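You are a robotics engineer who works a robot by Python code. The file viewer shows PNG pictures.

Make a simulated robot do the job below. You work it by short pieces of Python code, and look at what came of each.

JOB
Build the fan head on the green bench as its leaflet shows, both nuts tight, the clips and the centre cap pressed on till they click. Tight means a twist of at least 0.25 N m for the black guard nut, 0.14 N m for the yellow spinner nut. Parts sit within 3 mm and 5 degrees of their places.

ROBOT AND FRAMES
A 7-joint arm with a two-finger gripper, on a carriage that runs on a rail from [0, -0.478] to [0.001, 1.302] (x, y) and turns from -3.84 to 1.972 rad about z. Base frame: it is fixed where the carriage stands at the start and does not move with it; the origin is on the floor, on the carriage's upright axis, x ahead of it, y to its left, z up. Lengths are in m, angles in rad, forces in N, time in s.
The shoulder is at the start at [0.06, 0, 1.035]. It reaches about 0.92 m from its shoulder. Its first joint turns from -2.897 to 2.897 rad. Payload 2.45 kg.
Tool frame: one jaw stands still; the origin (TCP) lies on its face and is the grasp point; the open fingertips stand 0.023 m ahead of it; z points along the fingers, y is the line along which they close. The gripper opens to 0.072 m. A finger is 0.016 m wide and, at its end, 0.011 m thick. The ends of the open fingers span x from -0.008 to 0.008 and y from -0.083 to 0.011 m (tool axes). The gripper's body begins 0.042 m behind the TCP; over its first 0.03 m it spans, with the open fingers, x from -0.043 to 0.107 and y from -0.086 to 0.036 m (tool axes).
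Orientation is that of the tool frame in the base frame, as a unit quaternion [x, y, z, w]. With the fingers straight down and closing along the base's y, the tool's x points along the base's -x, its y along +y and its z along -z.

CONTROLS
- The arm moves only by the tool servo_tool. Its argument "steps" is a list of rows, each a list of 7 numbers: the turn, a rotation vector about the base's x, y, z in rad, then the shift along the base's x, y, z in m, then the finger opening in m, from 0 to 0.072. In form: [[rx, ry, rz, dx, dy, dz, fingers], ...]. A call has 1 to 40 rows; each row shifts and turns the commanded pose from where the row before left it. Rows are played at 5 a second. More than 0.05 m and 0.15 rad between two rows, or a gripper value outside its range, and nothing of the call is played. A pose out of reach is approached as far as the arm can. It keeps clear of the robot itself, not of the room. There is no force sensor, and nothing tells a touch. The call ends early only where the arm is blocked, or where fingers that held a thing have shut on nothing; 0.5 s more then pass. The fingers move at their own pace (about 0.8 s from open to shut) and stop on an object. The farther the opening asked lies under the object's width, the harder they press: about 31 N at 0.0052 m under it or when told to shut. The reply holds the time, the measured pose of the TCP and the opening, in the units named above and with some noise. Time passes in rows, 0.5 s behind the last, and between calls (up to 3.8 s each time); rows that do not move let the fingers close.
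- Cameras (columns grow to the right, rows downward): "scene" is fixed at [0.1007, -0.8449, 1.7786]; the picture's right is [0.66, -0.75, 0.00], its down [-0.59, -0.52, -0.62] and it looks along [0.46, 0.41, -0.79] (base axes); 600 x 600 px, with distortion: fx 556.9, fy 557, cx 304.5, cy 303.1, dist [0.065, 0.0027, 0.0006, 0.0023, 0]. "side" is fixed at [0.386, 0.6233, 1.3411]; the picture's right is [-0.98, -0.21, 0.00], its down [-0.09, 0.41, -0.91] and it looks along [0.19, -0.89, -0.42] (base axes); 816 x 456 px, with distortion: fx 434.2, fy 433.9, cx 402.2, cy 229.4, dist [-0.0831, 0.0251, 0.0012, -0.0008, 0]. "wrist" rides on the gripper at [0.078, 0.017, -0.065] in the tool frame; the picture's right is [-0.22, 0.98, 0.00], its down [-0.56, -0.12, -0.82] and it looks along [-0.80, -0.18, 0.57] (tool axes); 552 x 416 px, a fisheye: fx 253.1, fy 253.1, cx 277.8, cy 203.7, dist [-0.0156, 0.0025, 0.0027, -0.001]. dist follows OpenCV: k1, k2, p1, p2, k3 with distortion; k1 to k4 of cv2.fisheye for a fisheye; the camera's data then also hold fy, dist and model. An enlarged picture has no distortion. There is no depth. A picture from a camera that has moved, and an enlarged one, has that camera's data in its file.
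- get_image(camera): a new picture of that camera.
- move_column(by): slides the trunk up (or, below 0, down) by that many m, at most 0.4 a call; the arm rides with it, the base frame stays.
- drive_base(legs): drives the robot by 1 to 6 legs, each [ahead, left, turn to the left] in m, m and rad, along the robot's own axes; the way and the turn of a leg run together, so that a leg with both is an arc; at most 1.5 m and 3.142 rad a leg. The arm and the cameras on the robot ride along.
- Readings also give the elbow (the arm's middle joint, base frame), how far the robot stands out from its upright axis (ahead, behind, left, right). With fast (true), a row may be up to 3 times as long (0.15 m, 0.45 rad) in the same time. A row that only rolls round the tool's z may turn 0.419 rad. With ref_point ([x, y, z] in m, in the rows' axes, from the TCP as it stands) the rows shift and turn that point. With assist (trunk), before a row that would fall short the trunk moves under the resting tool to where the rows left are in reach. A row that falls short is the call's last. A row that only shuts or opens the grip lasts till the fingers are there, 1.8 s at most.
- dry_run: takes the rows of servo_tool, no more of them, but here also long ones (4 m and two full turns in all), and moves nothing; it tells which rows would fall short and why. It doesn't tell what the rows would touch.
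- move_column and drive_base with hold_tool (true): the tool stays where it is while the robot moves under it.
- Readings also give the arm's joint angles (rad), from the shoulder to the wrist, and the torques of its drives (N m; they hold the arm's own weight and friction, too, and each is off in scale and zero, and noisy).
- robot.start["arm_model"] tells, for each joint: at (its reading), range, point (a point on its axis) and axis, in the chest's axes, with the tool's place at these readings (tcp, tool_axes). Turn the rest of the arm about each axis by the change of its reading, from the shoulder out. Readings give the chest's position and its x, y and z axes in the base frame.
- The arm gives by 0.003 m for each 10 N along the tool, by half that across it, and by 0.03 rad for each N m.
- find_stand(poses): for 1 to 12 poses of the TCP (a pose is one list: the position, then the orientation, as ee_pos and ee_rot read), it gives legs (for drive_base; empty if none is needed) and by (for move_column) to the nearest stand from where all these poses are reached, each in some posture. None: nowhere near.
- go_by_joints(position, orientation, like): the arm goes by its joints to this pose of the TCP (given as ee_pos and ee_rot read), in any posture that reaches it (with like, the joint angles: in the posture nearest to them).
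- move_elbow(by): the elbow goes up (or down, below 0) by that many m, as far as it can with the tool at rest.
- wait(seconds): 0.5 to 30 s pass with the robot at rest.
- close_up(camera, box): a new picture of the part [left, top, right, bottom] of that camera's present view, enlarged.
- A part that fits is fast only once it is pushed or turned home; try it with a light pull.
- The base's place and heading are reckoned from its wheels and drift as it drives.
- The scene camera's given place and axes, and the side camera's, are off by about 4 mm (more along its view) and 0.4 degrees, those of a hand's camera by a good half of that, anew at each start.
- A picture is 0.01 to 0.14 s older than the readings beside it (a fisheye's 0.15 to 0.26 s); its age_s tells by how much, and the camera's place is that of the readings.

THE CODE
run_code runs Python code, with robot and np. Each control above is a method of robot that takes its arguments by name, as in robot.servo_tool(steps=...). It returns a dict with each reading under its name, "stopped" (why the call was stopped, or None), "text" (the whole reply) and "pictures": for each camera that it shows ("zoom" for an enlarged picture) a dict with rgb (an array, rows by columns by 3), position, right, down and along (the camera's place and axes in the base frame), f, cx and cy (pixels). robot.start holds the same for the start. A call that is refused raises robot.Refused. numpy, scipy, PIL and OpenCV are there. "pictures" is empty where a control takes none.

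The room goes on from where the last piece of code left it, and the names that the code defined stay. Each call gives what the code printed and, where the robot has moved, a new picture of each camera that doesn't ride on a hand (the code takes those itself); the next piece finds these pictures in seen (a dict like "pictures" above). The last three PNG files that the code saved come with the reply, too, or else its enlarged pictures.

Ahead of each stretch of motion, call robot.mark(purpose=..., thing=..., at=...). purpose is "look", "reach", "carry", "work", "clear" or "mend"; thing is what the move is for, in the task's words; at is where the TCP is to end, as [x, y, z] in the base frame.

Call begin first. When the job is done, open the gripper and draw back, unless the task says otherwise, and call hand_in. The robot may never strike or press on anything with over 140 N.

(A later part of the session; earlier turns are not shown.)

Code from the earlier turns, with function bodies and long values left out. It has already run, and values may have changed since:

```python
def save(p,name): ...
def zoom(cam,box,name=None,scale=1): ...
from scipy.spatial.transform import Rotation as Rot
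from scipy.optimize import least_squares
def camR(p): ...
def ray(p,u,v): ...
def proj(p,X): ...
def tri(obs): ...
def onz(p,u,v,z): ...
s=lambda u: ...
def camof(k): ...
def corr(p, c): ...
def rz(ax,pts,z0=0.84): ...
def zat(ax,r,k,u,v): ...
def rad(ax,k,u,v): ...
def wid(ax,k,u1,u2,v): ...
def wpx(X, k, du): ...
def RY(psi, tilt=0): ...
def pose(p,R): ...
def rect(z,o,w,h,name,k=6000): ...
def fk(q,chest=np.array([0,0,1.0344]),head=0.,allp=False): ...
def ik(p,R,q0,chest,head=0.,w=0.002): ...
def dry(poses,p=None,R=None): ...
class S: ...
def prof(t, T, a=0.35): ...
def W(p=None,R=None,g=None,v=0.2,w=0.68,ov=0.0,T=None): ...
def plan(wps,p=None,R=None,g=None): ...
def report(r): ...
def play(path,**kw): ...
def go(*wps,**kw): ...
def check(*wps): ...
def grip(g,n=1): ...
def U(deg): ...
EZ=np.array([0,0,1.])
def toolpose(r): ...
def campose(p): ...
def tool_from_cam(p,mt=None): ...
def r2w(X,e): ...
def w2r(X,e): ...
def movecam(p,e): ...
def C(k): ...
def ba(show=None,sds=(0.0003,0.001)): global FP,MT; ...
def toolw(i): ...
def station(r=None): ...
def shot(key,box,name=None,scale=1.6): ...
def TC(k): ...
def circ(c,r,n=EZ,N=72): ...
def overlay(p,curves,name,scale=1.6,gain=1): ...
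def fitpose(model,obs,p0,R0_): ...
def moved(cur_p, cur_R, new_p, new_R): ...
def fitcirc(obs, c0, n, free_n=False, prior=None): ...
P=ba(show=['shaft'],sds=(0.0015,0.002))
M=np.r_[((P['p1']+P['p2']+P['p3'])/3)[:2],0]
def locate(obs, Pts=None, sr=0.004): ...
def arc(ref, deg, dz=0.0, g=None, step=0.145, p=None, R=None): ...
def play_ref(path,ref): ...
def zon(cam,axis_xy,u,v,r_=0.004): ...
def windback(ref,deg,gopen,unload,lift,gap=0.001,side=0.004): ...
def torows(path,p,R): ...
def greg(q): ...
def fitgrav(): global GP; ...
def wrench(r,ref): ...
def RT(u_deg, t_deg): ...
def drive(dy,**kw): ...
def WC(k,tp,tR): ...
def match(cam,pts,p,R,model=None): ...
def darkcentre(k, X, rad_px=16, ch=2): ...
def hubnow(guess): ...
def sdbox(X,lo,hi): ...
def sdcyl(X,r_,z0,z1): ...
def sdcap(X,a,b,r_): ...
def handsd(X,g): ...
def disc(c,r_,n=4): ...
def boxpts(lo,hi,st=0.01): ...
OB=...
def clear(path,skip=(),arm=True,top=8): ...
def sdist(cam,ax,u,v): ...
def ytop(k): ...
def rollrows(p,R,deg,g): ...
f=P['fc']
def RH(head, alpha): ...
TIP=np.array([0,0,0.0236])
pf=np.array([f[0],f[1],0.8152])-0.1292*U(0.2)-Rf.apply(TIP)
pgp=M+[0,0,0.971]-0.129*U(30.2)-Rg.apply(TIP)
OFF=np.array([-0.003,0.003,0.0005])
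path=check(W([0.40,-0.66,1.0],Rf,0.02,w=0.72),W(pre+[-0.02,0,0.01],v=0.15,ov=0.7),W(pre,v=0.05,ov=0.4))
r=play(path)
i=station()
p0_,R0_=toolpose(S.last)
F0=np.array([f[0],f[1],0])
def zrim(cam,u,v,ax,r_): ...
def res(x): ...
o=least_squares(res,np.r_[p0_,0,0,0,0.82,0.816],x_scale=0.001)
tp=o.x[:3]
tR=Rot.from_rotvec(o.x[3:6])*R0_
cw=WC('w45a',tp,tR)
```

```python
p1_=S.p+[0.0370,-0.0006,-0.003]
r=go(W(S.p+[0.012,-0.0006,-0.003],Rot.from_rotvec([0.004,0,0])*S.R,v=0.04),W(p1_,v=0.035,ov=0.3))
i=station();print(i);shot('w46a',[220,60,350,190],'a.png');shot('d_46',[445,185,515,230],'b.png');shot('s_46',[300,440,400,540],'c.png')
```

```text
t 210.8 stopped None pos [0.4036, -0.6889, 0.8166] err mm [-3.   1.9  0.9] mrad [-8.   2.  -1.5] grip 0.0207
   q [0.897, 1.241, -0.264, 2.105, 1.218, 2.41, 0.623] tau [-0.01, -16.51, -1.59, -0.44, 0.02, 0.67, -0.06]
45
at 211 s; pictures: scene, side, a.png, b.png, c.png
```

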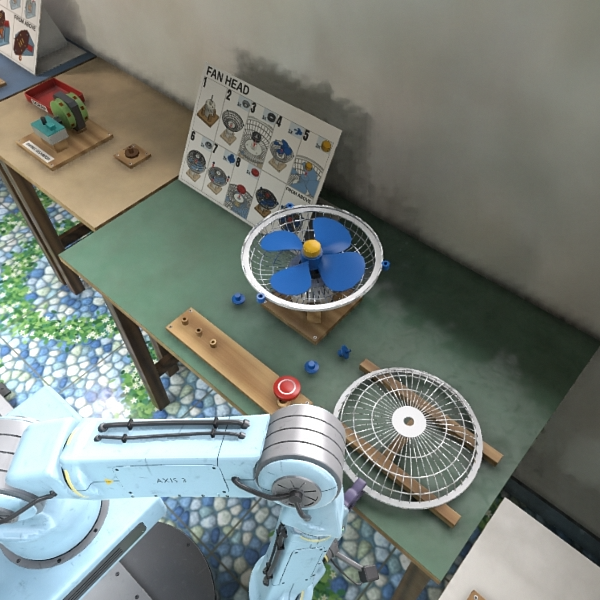

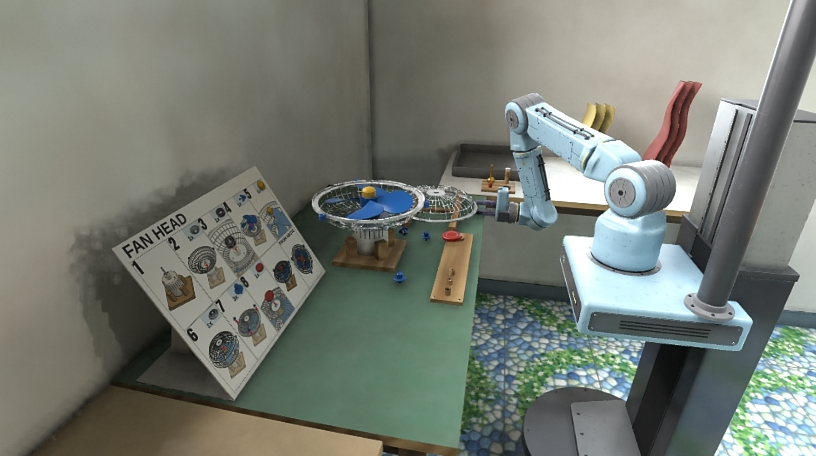

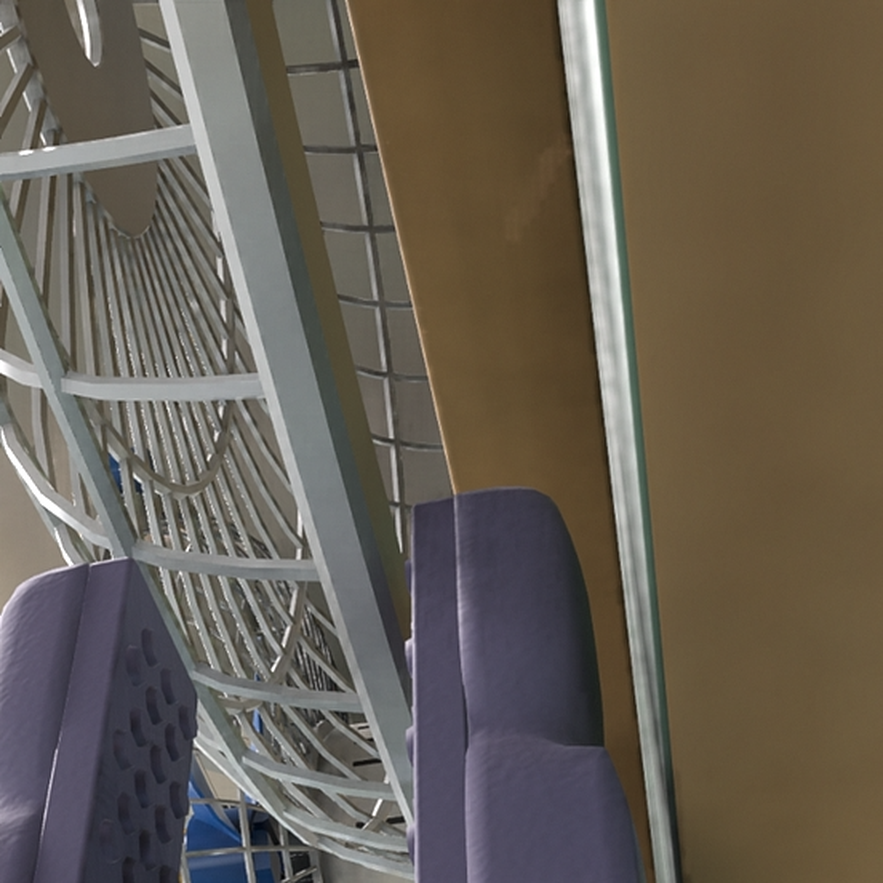

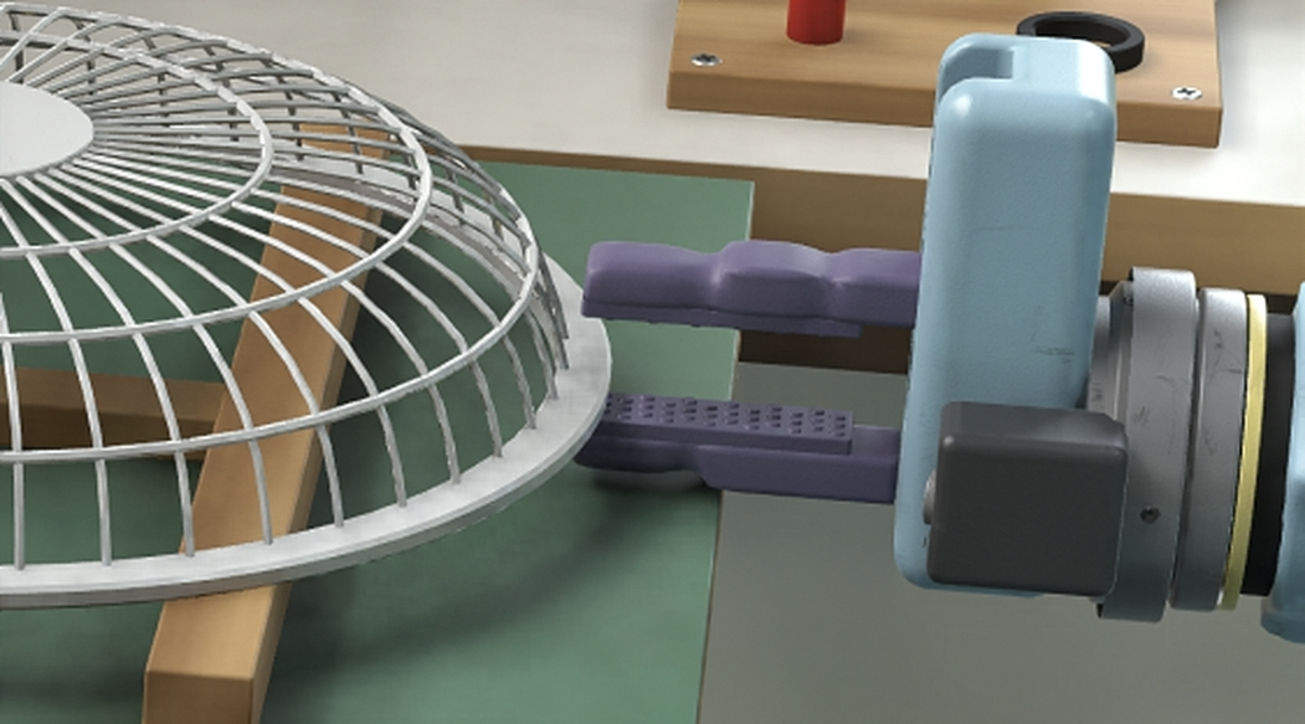

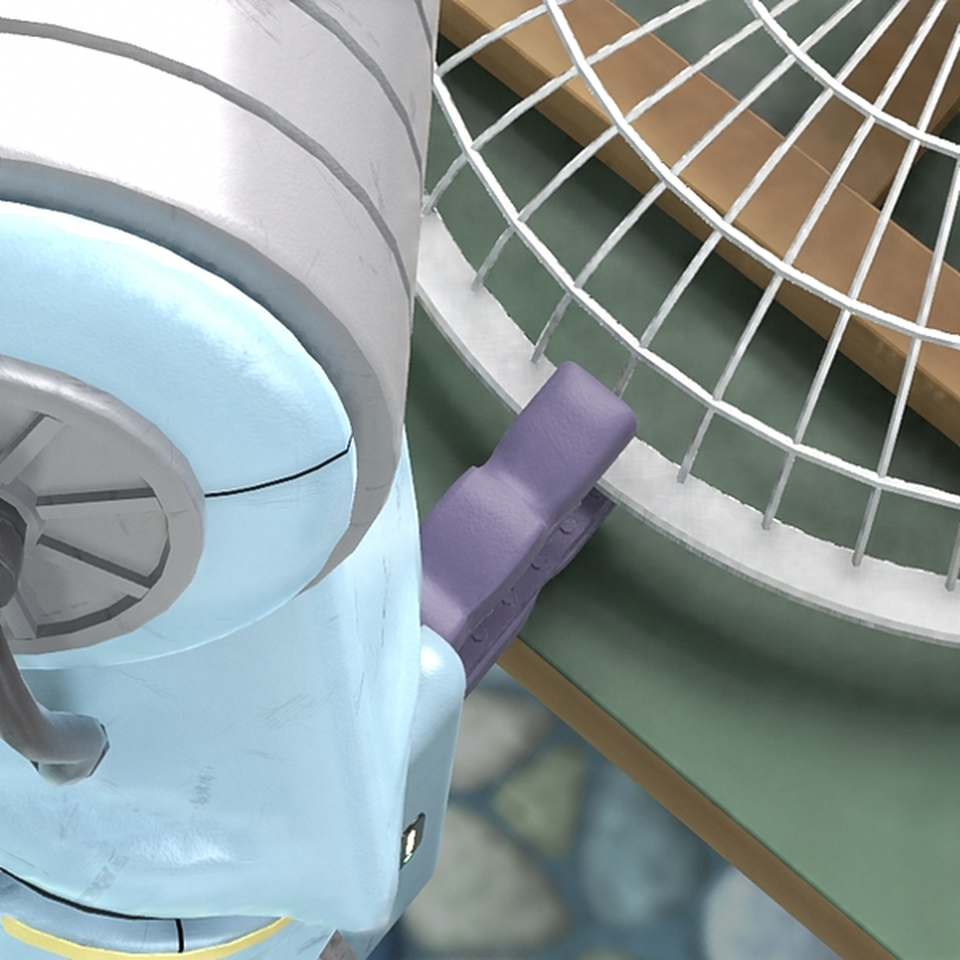

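```python
o_,d_=ray(C('d_46'),s(582.5),s(316));yy=f[1]-0.001+0.0076;X=o_+d_*(yy-o_[1])/d_[1];print('upper tip corner',X-F0)
print('rim edge seen',abs(sdist(C('d_46'),F0,611,360)),'wire',abs(sdist(C('d_46'),F0,569,360)))
```

```text
upper tip corner [-0.1302  0.0066  0.8348]
rim edge seen 0.13627688790847758 wire 0.12796446698545855
at 211 s; pictures: none, as the robot has not moved
```

```python
p1_=S.p+[0.0012,0,0.0007]
r=play([(p1_,S.R,0.016),(p1_,S.R,0.013),(p1_,S.R,0.0)])
robot.mark(purpose='carry',thing='front guard',at=(pgp-OFF).tolist())
r=go(W(S.p+[0,0,0.05],v=0.045))
i=station();print(i);shot('w47a',[220,60,350,190],'a.png');shot('d_47',[385,155,525,235],'b.png');shot('s_47',[315,335,505,525],'c.png')
```

```text
t 212.0 stopped None pos [0.4045, -0.6877, 0.8182] err mm [-3.3  3.1  1.8] mrad [-8.   0.  -7.5] grip 0.0046
   q [0.892, 1.237, -0.264, 2.11, 1.229, 2.412, 0.625] tau [-1.11, -16.24, -1.57, -0.18, -0.01, 0.39, -0.04]
t 214.1 stopped None pos [0.4041, -0.6893, 0.8674] err mm [-3.7  1.5  1. ] mrad [-8.   2.  -9.5] grip 0.0046
   q [0.86, 1.114, -0.312, 2.185, 1.23, 2.4, 0.695] tau [-0.3, -16.33, -1.68, -0.72, -0.03, 0.96, -0.12]
46
at 214 s; pictures: scene, side, a.png, b.png, c.png
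```

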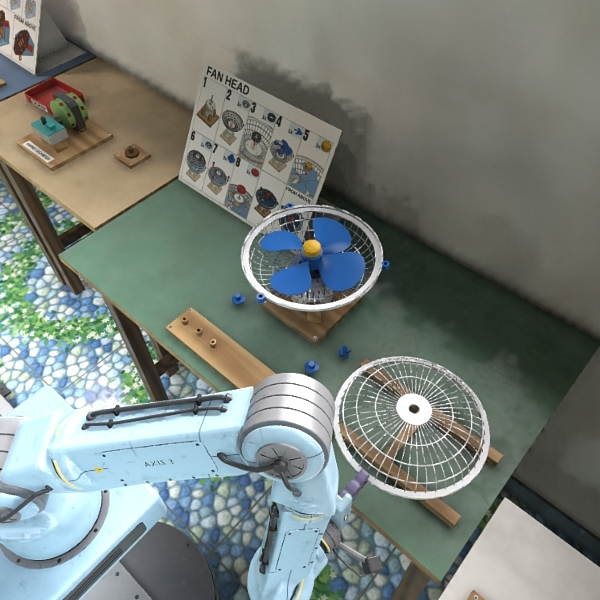

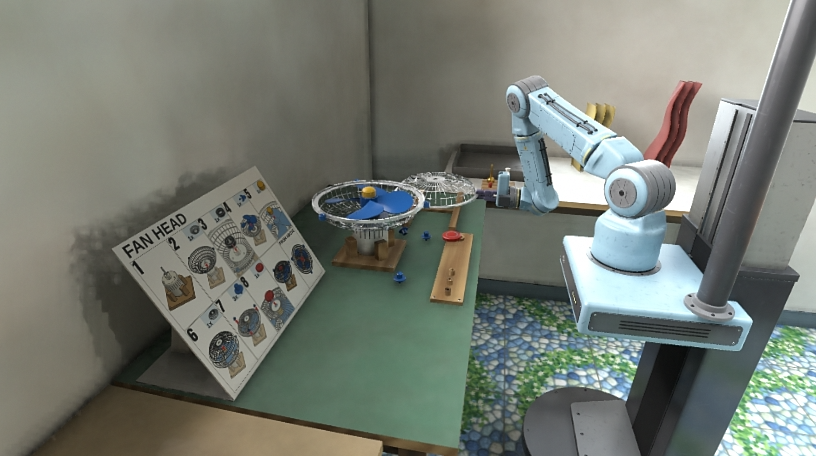

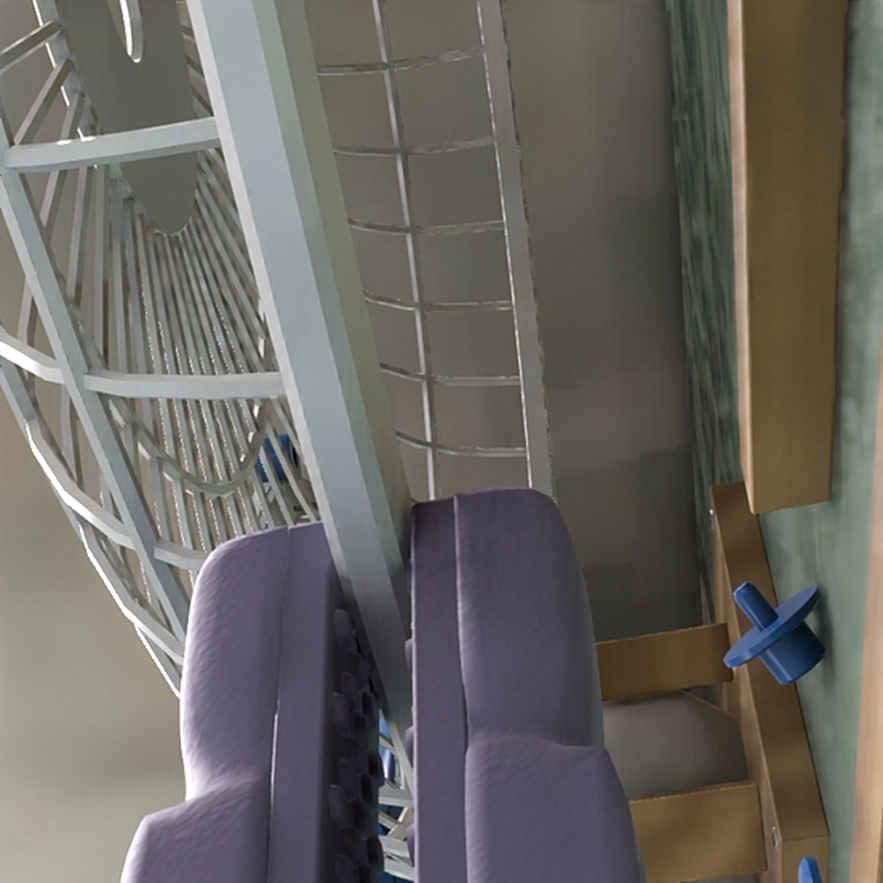

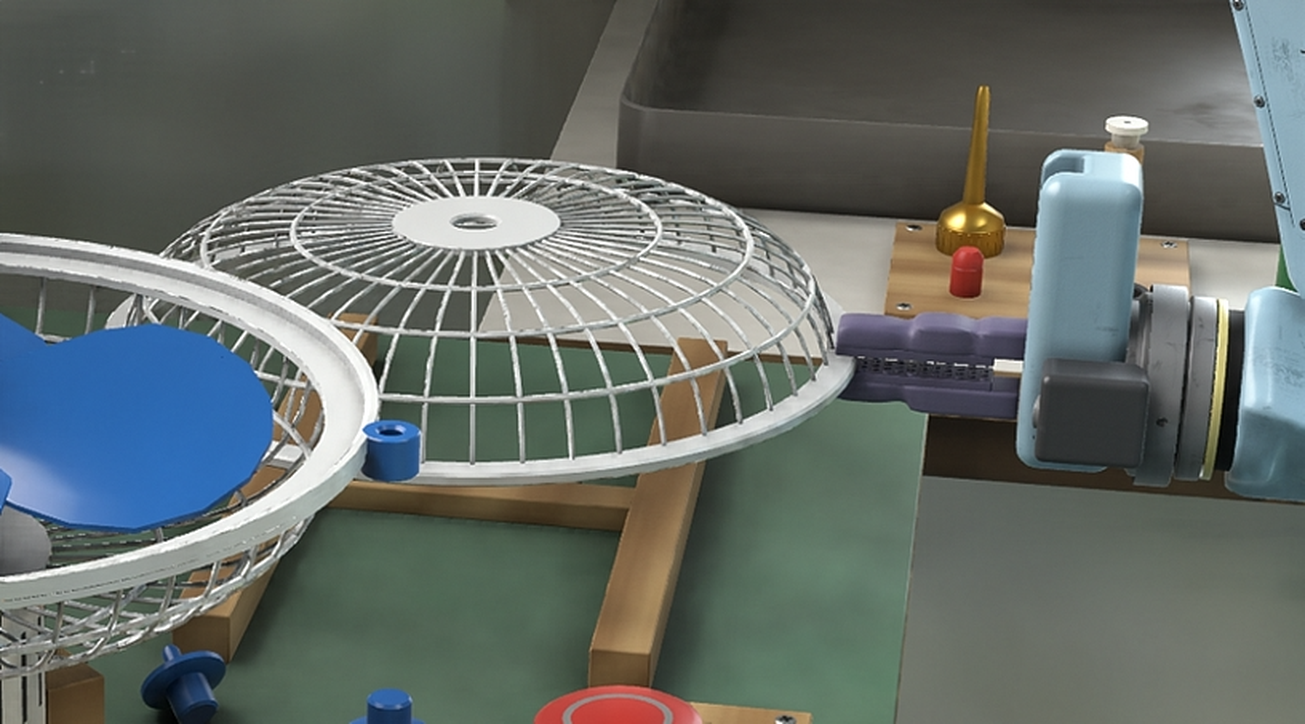

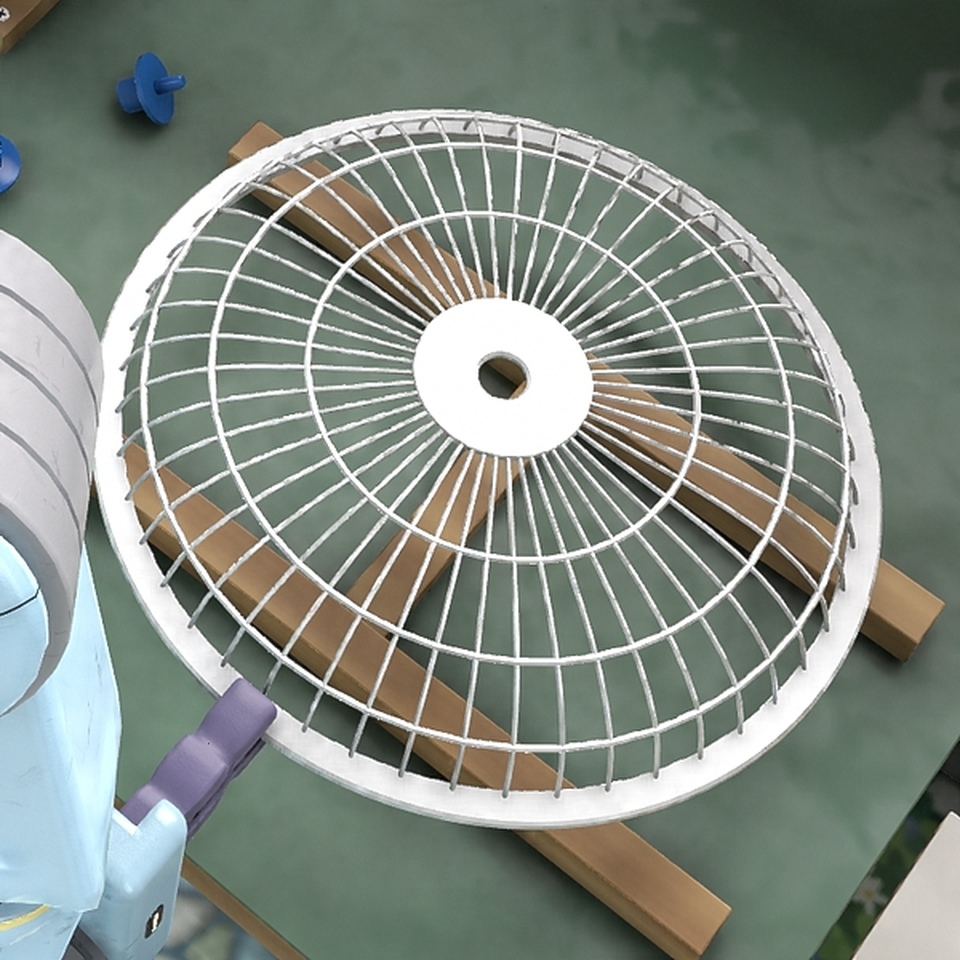

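```python
def fitfront(circs,holes,c0):
    def res(x):
        n=Rot.from_rotvec([x[3],x[4],0]).apply(EZ);r_=[]
        for k,rad_,off,pts in circs:
            c=x[:3]+off*n;cam=C(k) if isinstance(k,str) else k;q=proj(cam,circ(c,rad_,n,N=720))
            for uv in pts:
                uv=s(np.array(uv,float));j=np.argmin(np.linalg.norm(q[:-1]-uv,axis=1));t=q[j+1]-q[j];r_.append((t[0]*(uv-q[j])[1]-t[1]*(uv-q[j])[0])/np.linalg.norm(t))
        for k,uv in holes: r_+=list(proj(C(k),x[:3]+0.0459*n)[0]-s(np.array(uv,float)))
        return r_
    o=least_squares(res,np.r_[c0,0,0],x_scale=0.001);print('  res',np.round(o.fun,1));return o.x[:3],Rot.from_rotvec([o.x[3],o.x[4],0])
fp_,fR=fitfront([('s_47',0.1363,0.0036,[(440,109),(882,500),(101,340),(700,180)]),('s_47',0.1363,0,[(555,828),(800,719)]),('d_47',0.1363,0,[(480,485),(700,461)])],[('s_47',(504,375)),('d_47',(476,221))],[0.553,-0.687,0.86])
print(fp_,fR.as_euler('xyz',degrees=True))
tilt=Rot.from_rotvec(np.radians(3.7)*U(120));Rt_=tilt*Rot.from_euler('z',30,degrees=True)
tp_,tR_=moved(fp_,fR,M+[0,0,1.022],Rt_)
path=check(W(S.p+[0,0,tp_[2]-S.p[2]],v=0.11),W(tp_,tR_,v=0.13,w=0.35,ov=0.6),W(tp_-[0,0,0.04],v=0.05,ov=0.3));clear(path,skip=['front'])
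gl=S.R.inv().apply(circ(fp_,0.131,fR.apply(EZ),N=120)-S.p);ob=np.vstack([OB[k] for k in ['rim','sock','blade','spin']])
from scipy.spatial import cKDTree
print(np.round([cKDTree(ob).query(a+b.apply(gl))[0].min() for a,b,g_ in path],3))
```

```text
res [-2.9 -1.4  0.3  3.1  0.  -0.7 -0.3 -0.4 -0.4 -0.3 -0.1 -0.4]
[ 0.5546 -0.6879  0.8624] [-0.2319  1.2215 -0.0025]
28 rows: every row is in reach
clearances mm: [(('rim', 'F'), 20, 27), (('blade', 'F'), 21, 27), (('blade', 'M'), 31, 27), (('rim', 'M'), 33, 27), (('bench', 'body'), 45, 0), (('rim', 'body'), 50, 27), (('bench', 'cam'), 56, 0), (('bench', 'F'), 58, 0)] q end [ 0.12  0.77 -0.44  2.29  1.49  2.1   1.14]
[0.123 0.116 0.104 0.094 0.088 0.087 0.089 0.096 0.1   0.089 0.072 0.065 0.059 0.057 0.044 0.031 0.03  0.04  0.052 0.05  0.052 0.053 0.048 0.04  0.031 0.023
 0.019 0.018]
at 214 s; pictures: scene, side
```

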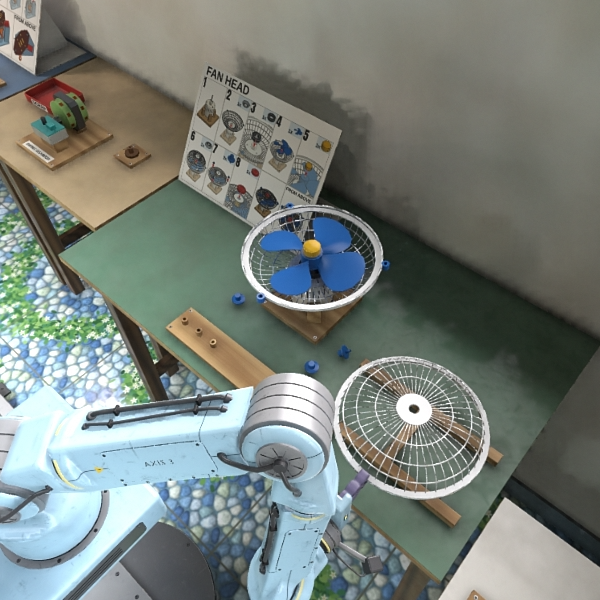

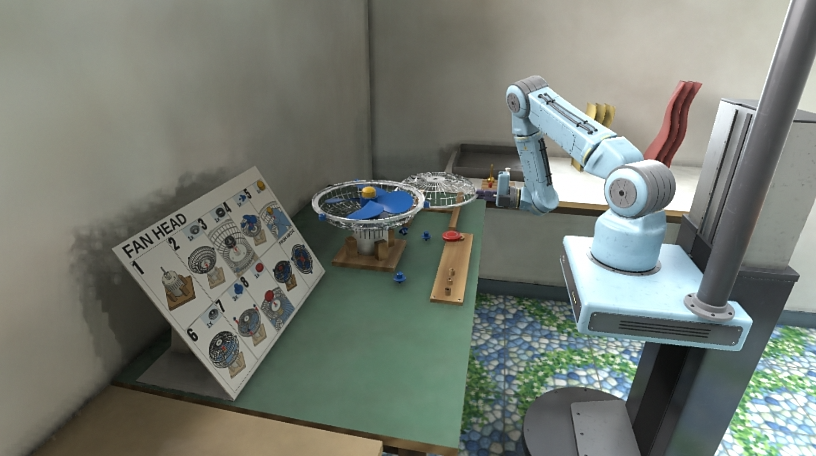

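```python
r=play(path)
i=station();print(i);shot('w48a',[220,60,350,190],'a.png');shot('d_48',[300,150,460,240],'b.png');shot('s_48',[230,170,395,335],'c.png')
```

```text
t 220.1 stopped None pos [0.5503, -0.4238, 0.9928] err mm [-2.7  3.4  0.5] mrad [-2.9 -3.7 -3.6] grip 0.0046
   q [0.103, 0.768, -0.452, 2.307, 1.496, 2.114, 1.126] tau [-0.82, -14.61, -2.1, -3.19, 0.44, 1.31, -0.1]
47
at 220 s; pictures: scene, side, a.png, b.png, c.png
```

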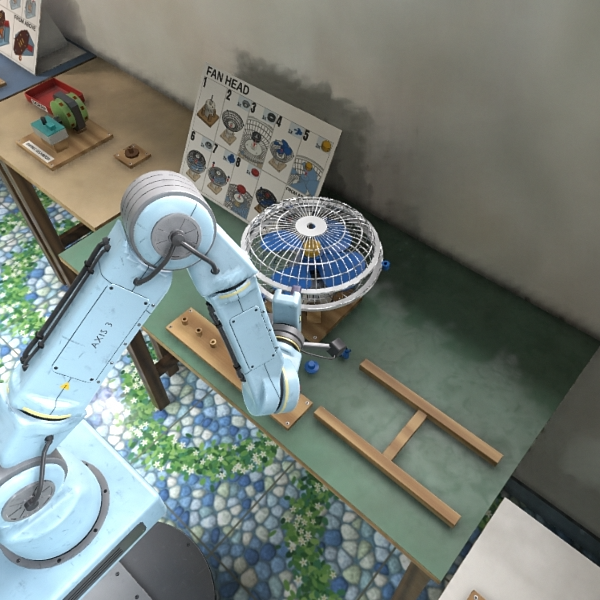

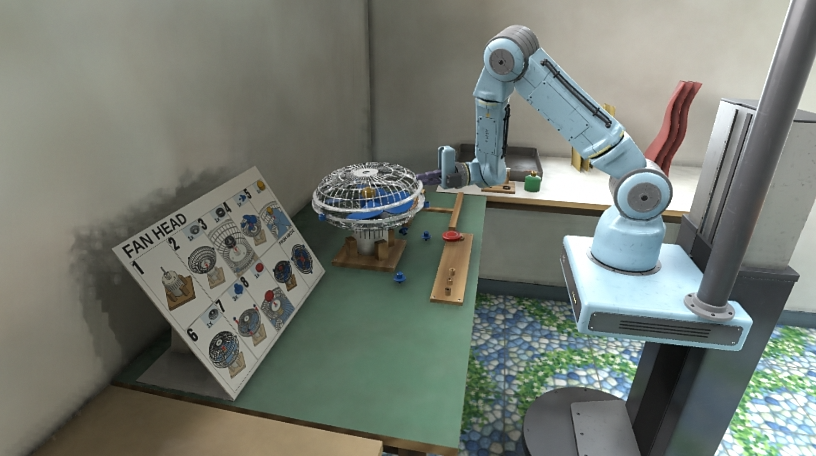

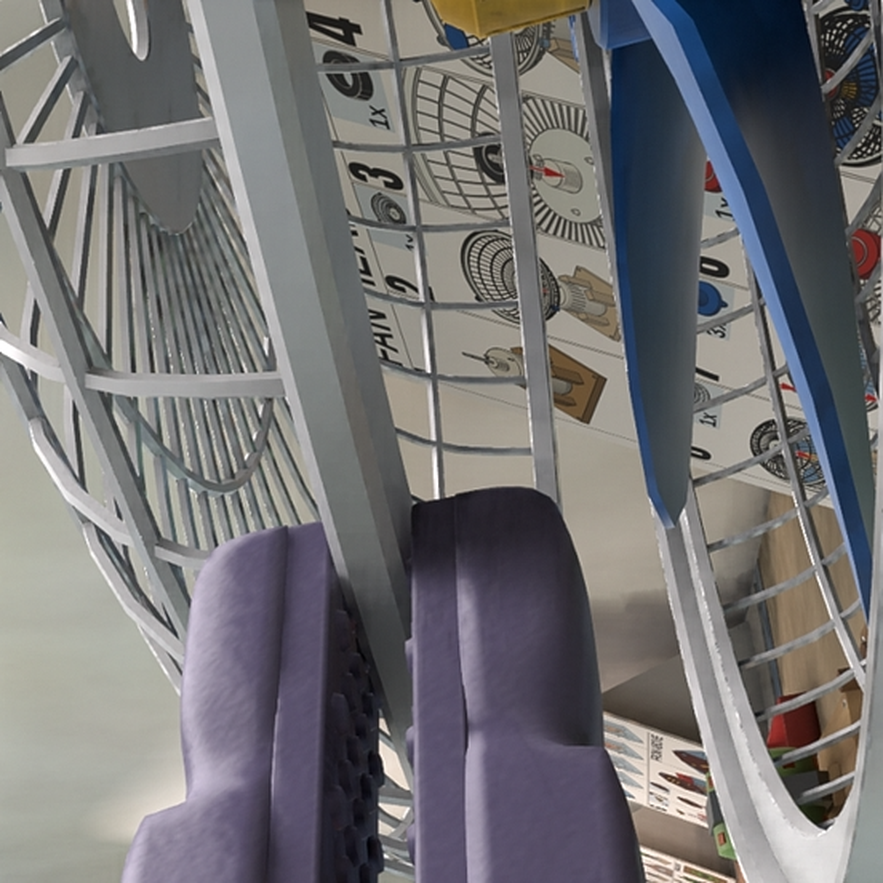

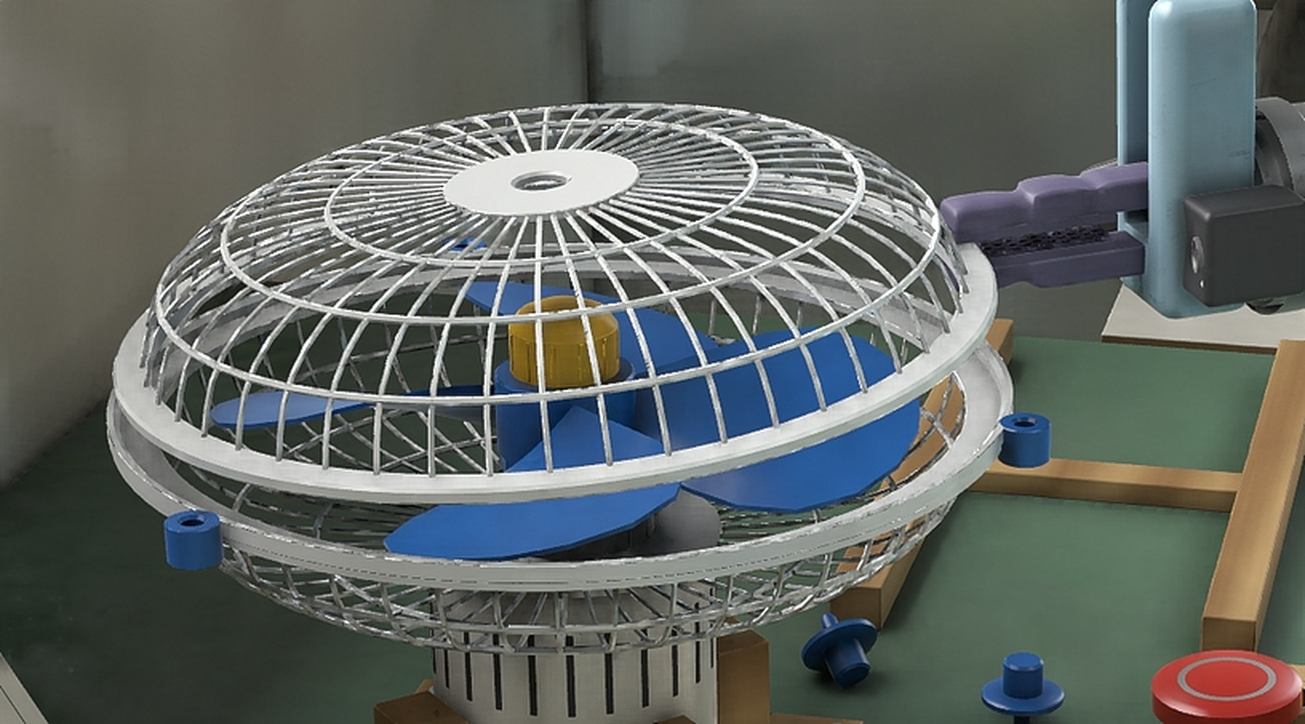

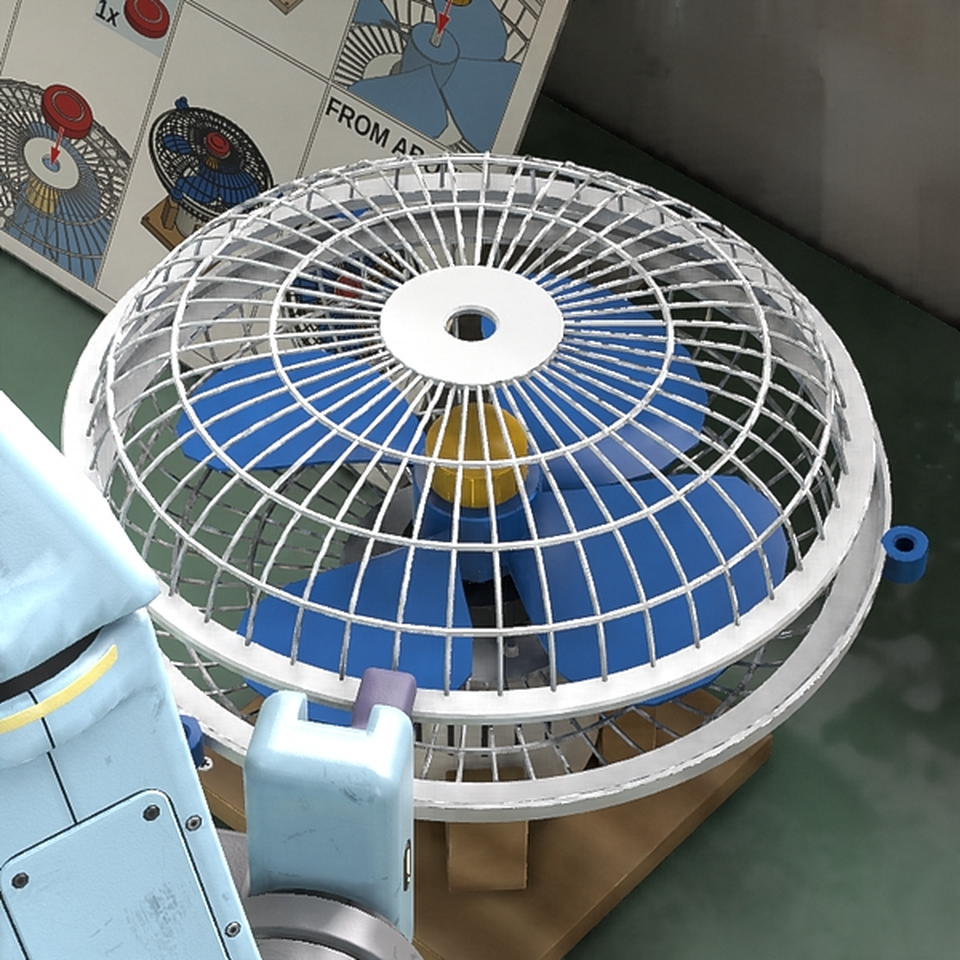

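```python
print(fp_, fR.as_rotvec(), tilt if not hasattr(tilt,'as_rotvec') else tilt.as_rotvec(), M)
```

```text
[ 0.5546 -0.6879  0.8624] [-0.004   0.0213  0.    ] [-0.0323  0.0559  0.    ] [ 0.6784 -0.3514  0.    ]
at 220 s; pictures: none, as the robot has not moved
```

```python
cp,cR=fitfront([('s_48',0.1363,0.0036,[(62,420),(876,470)]),('s_48',0.1363,0.0,[(490,725)]),('d_48',0.1363,0.002,[(112,380),(996,285)]),('d_48',0.1363,0,[(470,503)])],[('s_48',(470,324)),('d_48',(541,182))],M+[0,0,0.982])
print(cp,cp-M,np.degrees(cR.as_rotvec()))
def ovfront(key,cp,cR,name,gain=1):
    n=cR.apply(EZ)
    overlay(C(key),[circ(cp+0.0036*n,0.1363,n),circ(cp,0.1363,n),circ(cp+0.0459*n,0.0091,n),circ(M+[0,0,0.9587],0.141),circ(cp+0.0459*n,0.030,n)],name,gain=gain)
ovfront('s_48',cp,cR,'a.png');ovfront('d_48',cp,cR,'b.png')
```

```text
res [-0.5  0.4 -0.6 -0.5 -0.5 -0.6  0.9 -0.4 -0.2 -0.6]
[ 0.6791 -0.3471  0.9812] [0.0007 0.0043 0.9812] [-2.0698  3.8817  0.    ]
at 220 s; pictures: a.png, b.png
```

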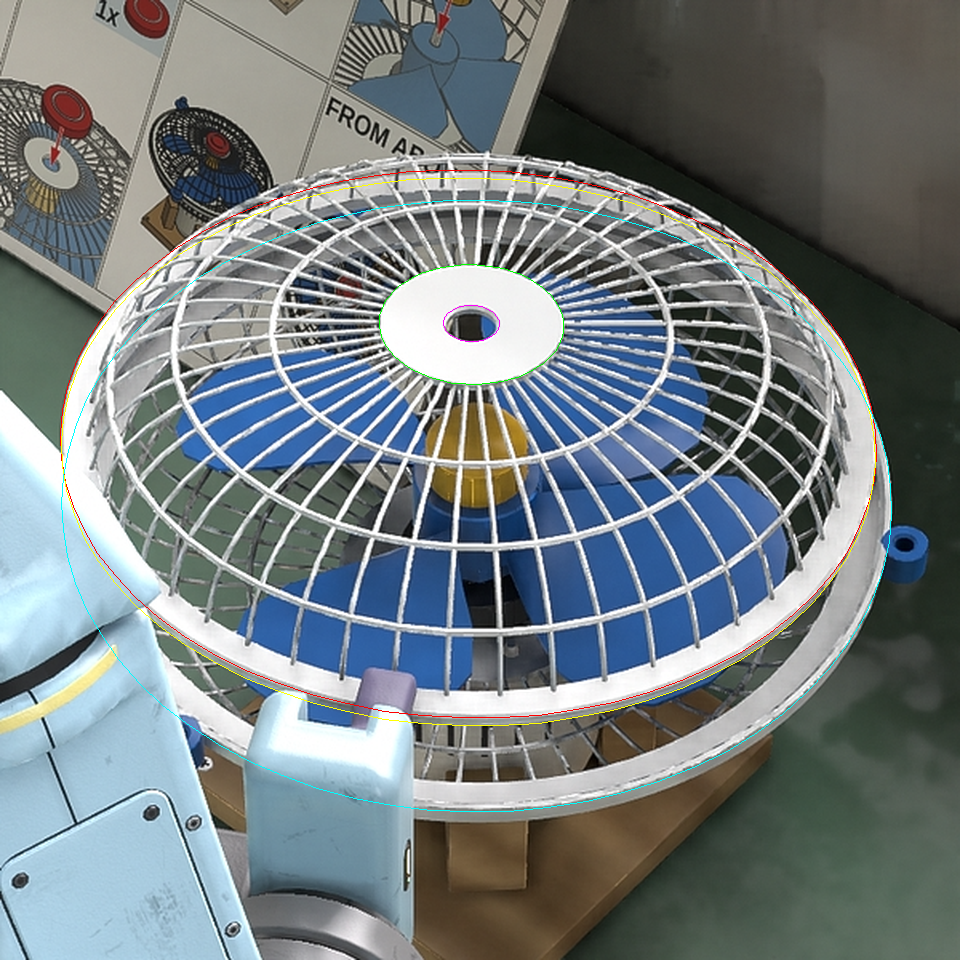

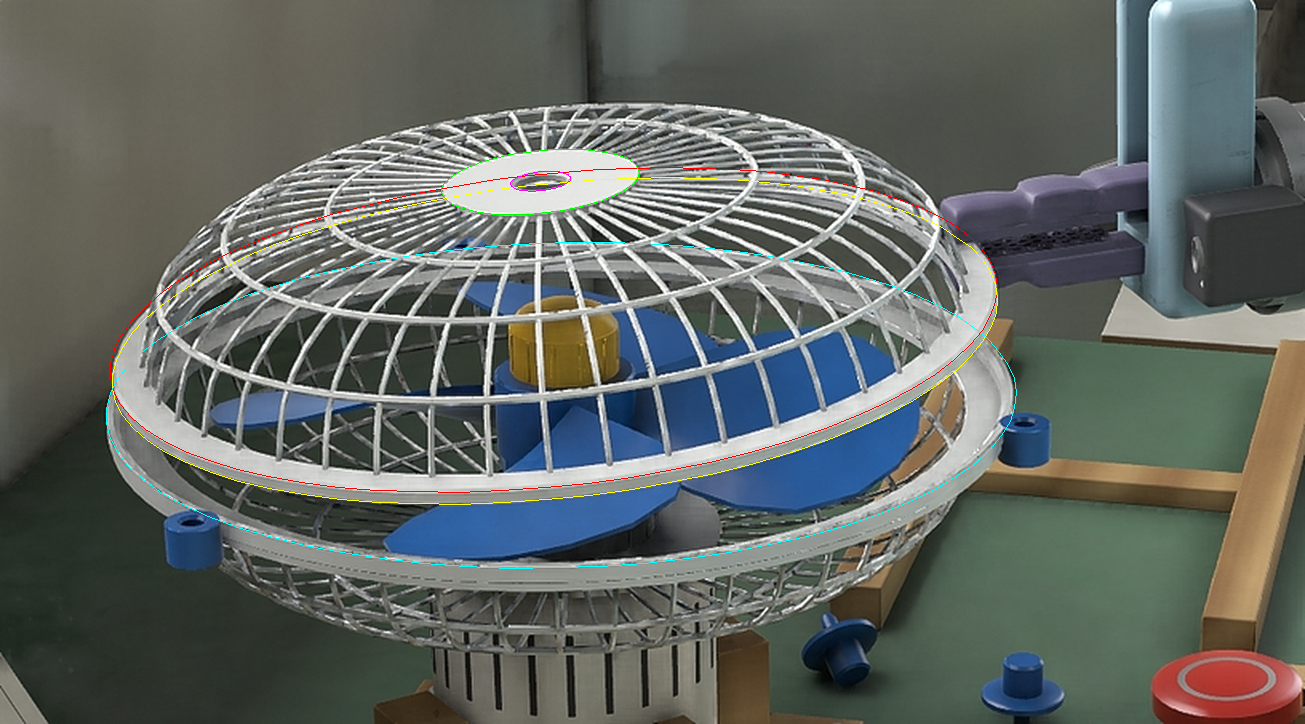

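```python
tgt=M-0.0008*U(30)+[0,0,cp[2]-0.009]
p_=S.p+(tgt-cp)
robot.mark(purpose='carry',thing='front guard',at=list(p_+[0,0,-0.011]))
r=go(W(p_,v=0.03))
station()
shot('s_49',[230,170,395,335],'a.png');shot('d_49',[300,150,460,240],'b.png')
```

```text
t 221.4 stopped None pos [0.549, -0.429, 0.9848] err mm [-2.7  2.9  1.5] mrad [-3.9  0.1 -3.6] grip 0.0046
   q [0.126, 0.792, -0.438, 2.3, 1.477, 2.131, 1.098] tau [-0.93, -15.15, -2.13, -2.8, 0.46, 1.35, -0.08]
at 221 s; pictures: scene, side, a.png, b.png
```

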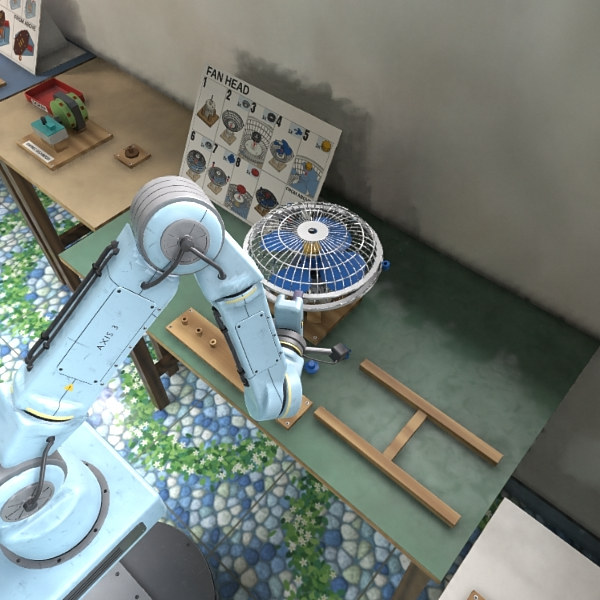

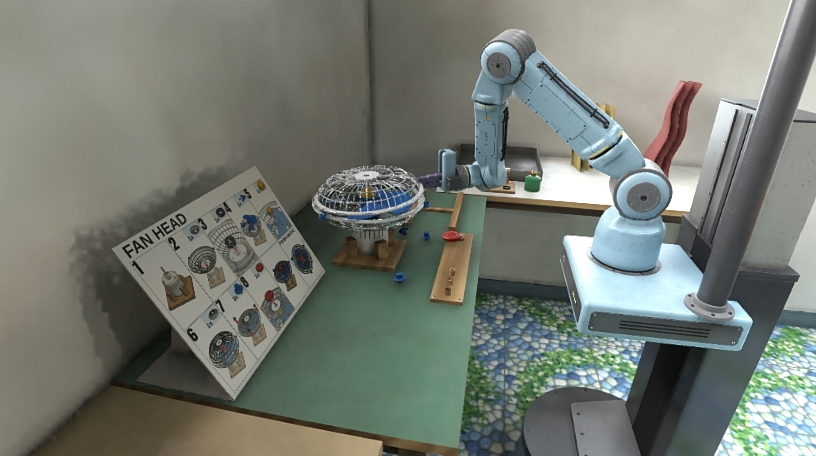

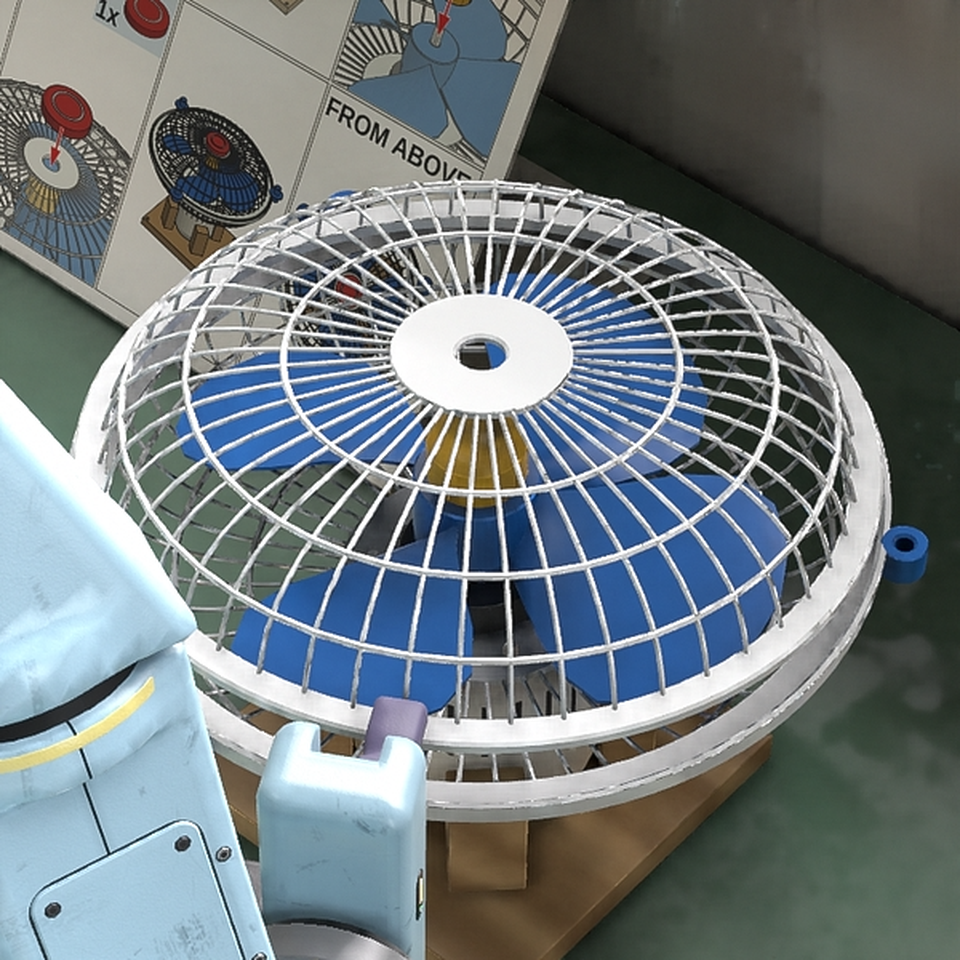

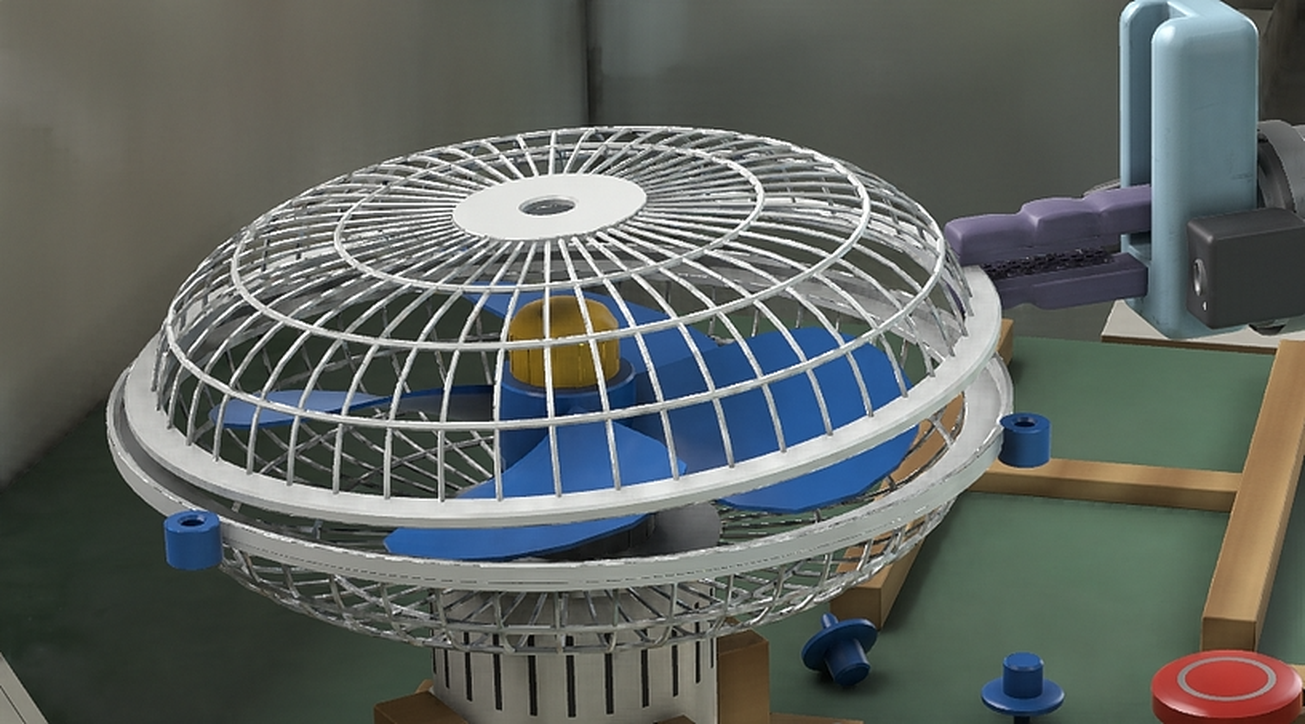

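```python
cp,cR=fitfront([('s_49',0.1363,0.0036,[(73,440),(884,500)]),('s_49',0.1363,0.0,[(490,753)]),('d_49',0.1363,0.002,[(122,402),(1001,310)]),('d_49',0.1363,0,[(470,527)])],[('s_49',(481,353)),('d_49',(548,205))],cp)
print(cp,cp-M,np.degrees(cR.as_rotvec()))
lp,lR=fitfront([('s_49',0.141,0,[(891,505),(490,810)]),('d_49',0.141,0,[(106,415),(1015,392),(500,565)])],[],M+[0,0,0.9587]);print(lp-M,np.degrees(lR.as_rotvec()))
shot('d_49b',[305,185,355,235],'a.png');shot('w_49',[130,30,350,250],'b.png')
```

```text
res [ 0.3  0.6 -0.5  0.2 -0.2 -0.2  0.5 -0.9  0.   0.1]
[ 0.6784 -0.3521  0.9721] [ 0.     -0.0007  0.9721] [-1.9992  4.0329  0.    ]
  res [-0. -0. -0. -0.  0.]
[0.0004 0.0002 0.9582] [0.4261 0.8996 0.    ]
at 221 s; pictures: a.png, b.png
```

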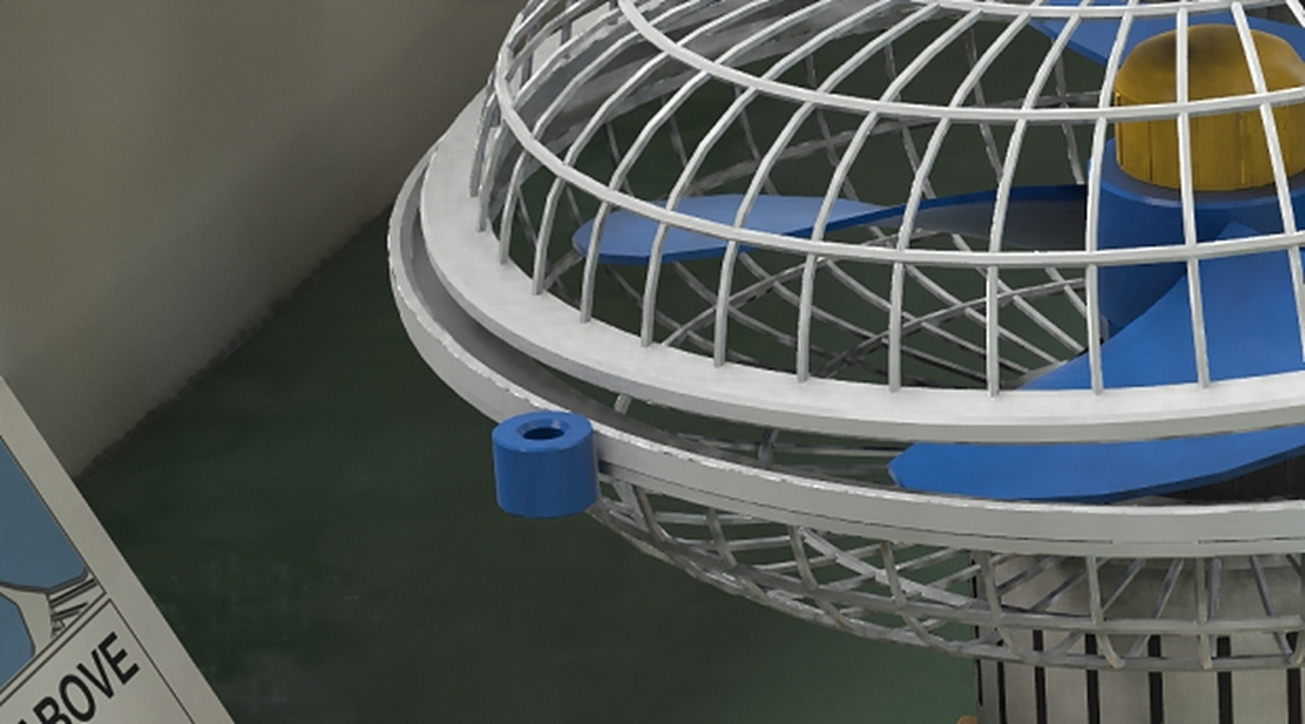

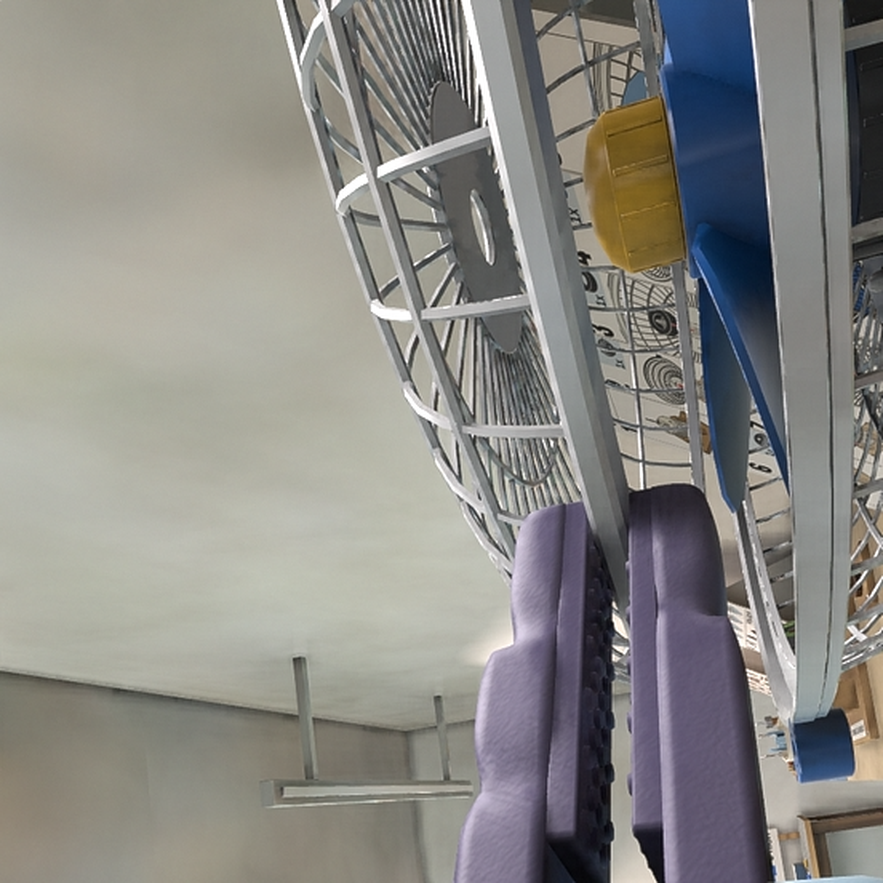

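```python
r=go(W(S.p+[-0.0004,0.0003,-0.0105],v=0.02))
station()
shot('d_50',[300,150,460,240],'a.png');shot('w_50',[130,30,350,250],'b.png');shot('s_50',[230,170,395,335],'c.png')
```

```text
t 222.9 stopped None pos [0.5478, -0.4279, 0.9741] err mm [-3.5  3.7  1.3] mrad [-2.3 -5.7 -4.1] grip 0.0046
   q [0.14, 0.817, -0.417, 2.3, 1.471, 2.15, 1.063] tau [-1.08, -14.74, -2.0, -2.42, 0.33, 1.04, -0.03]
at 223 s; pictures: scene, side, a.png, b.png, c.png
```

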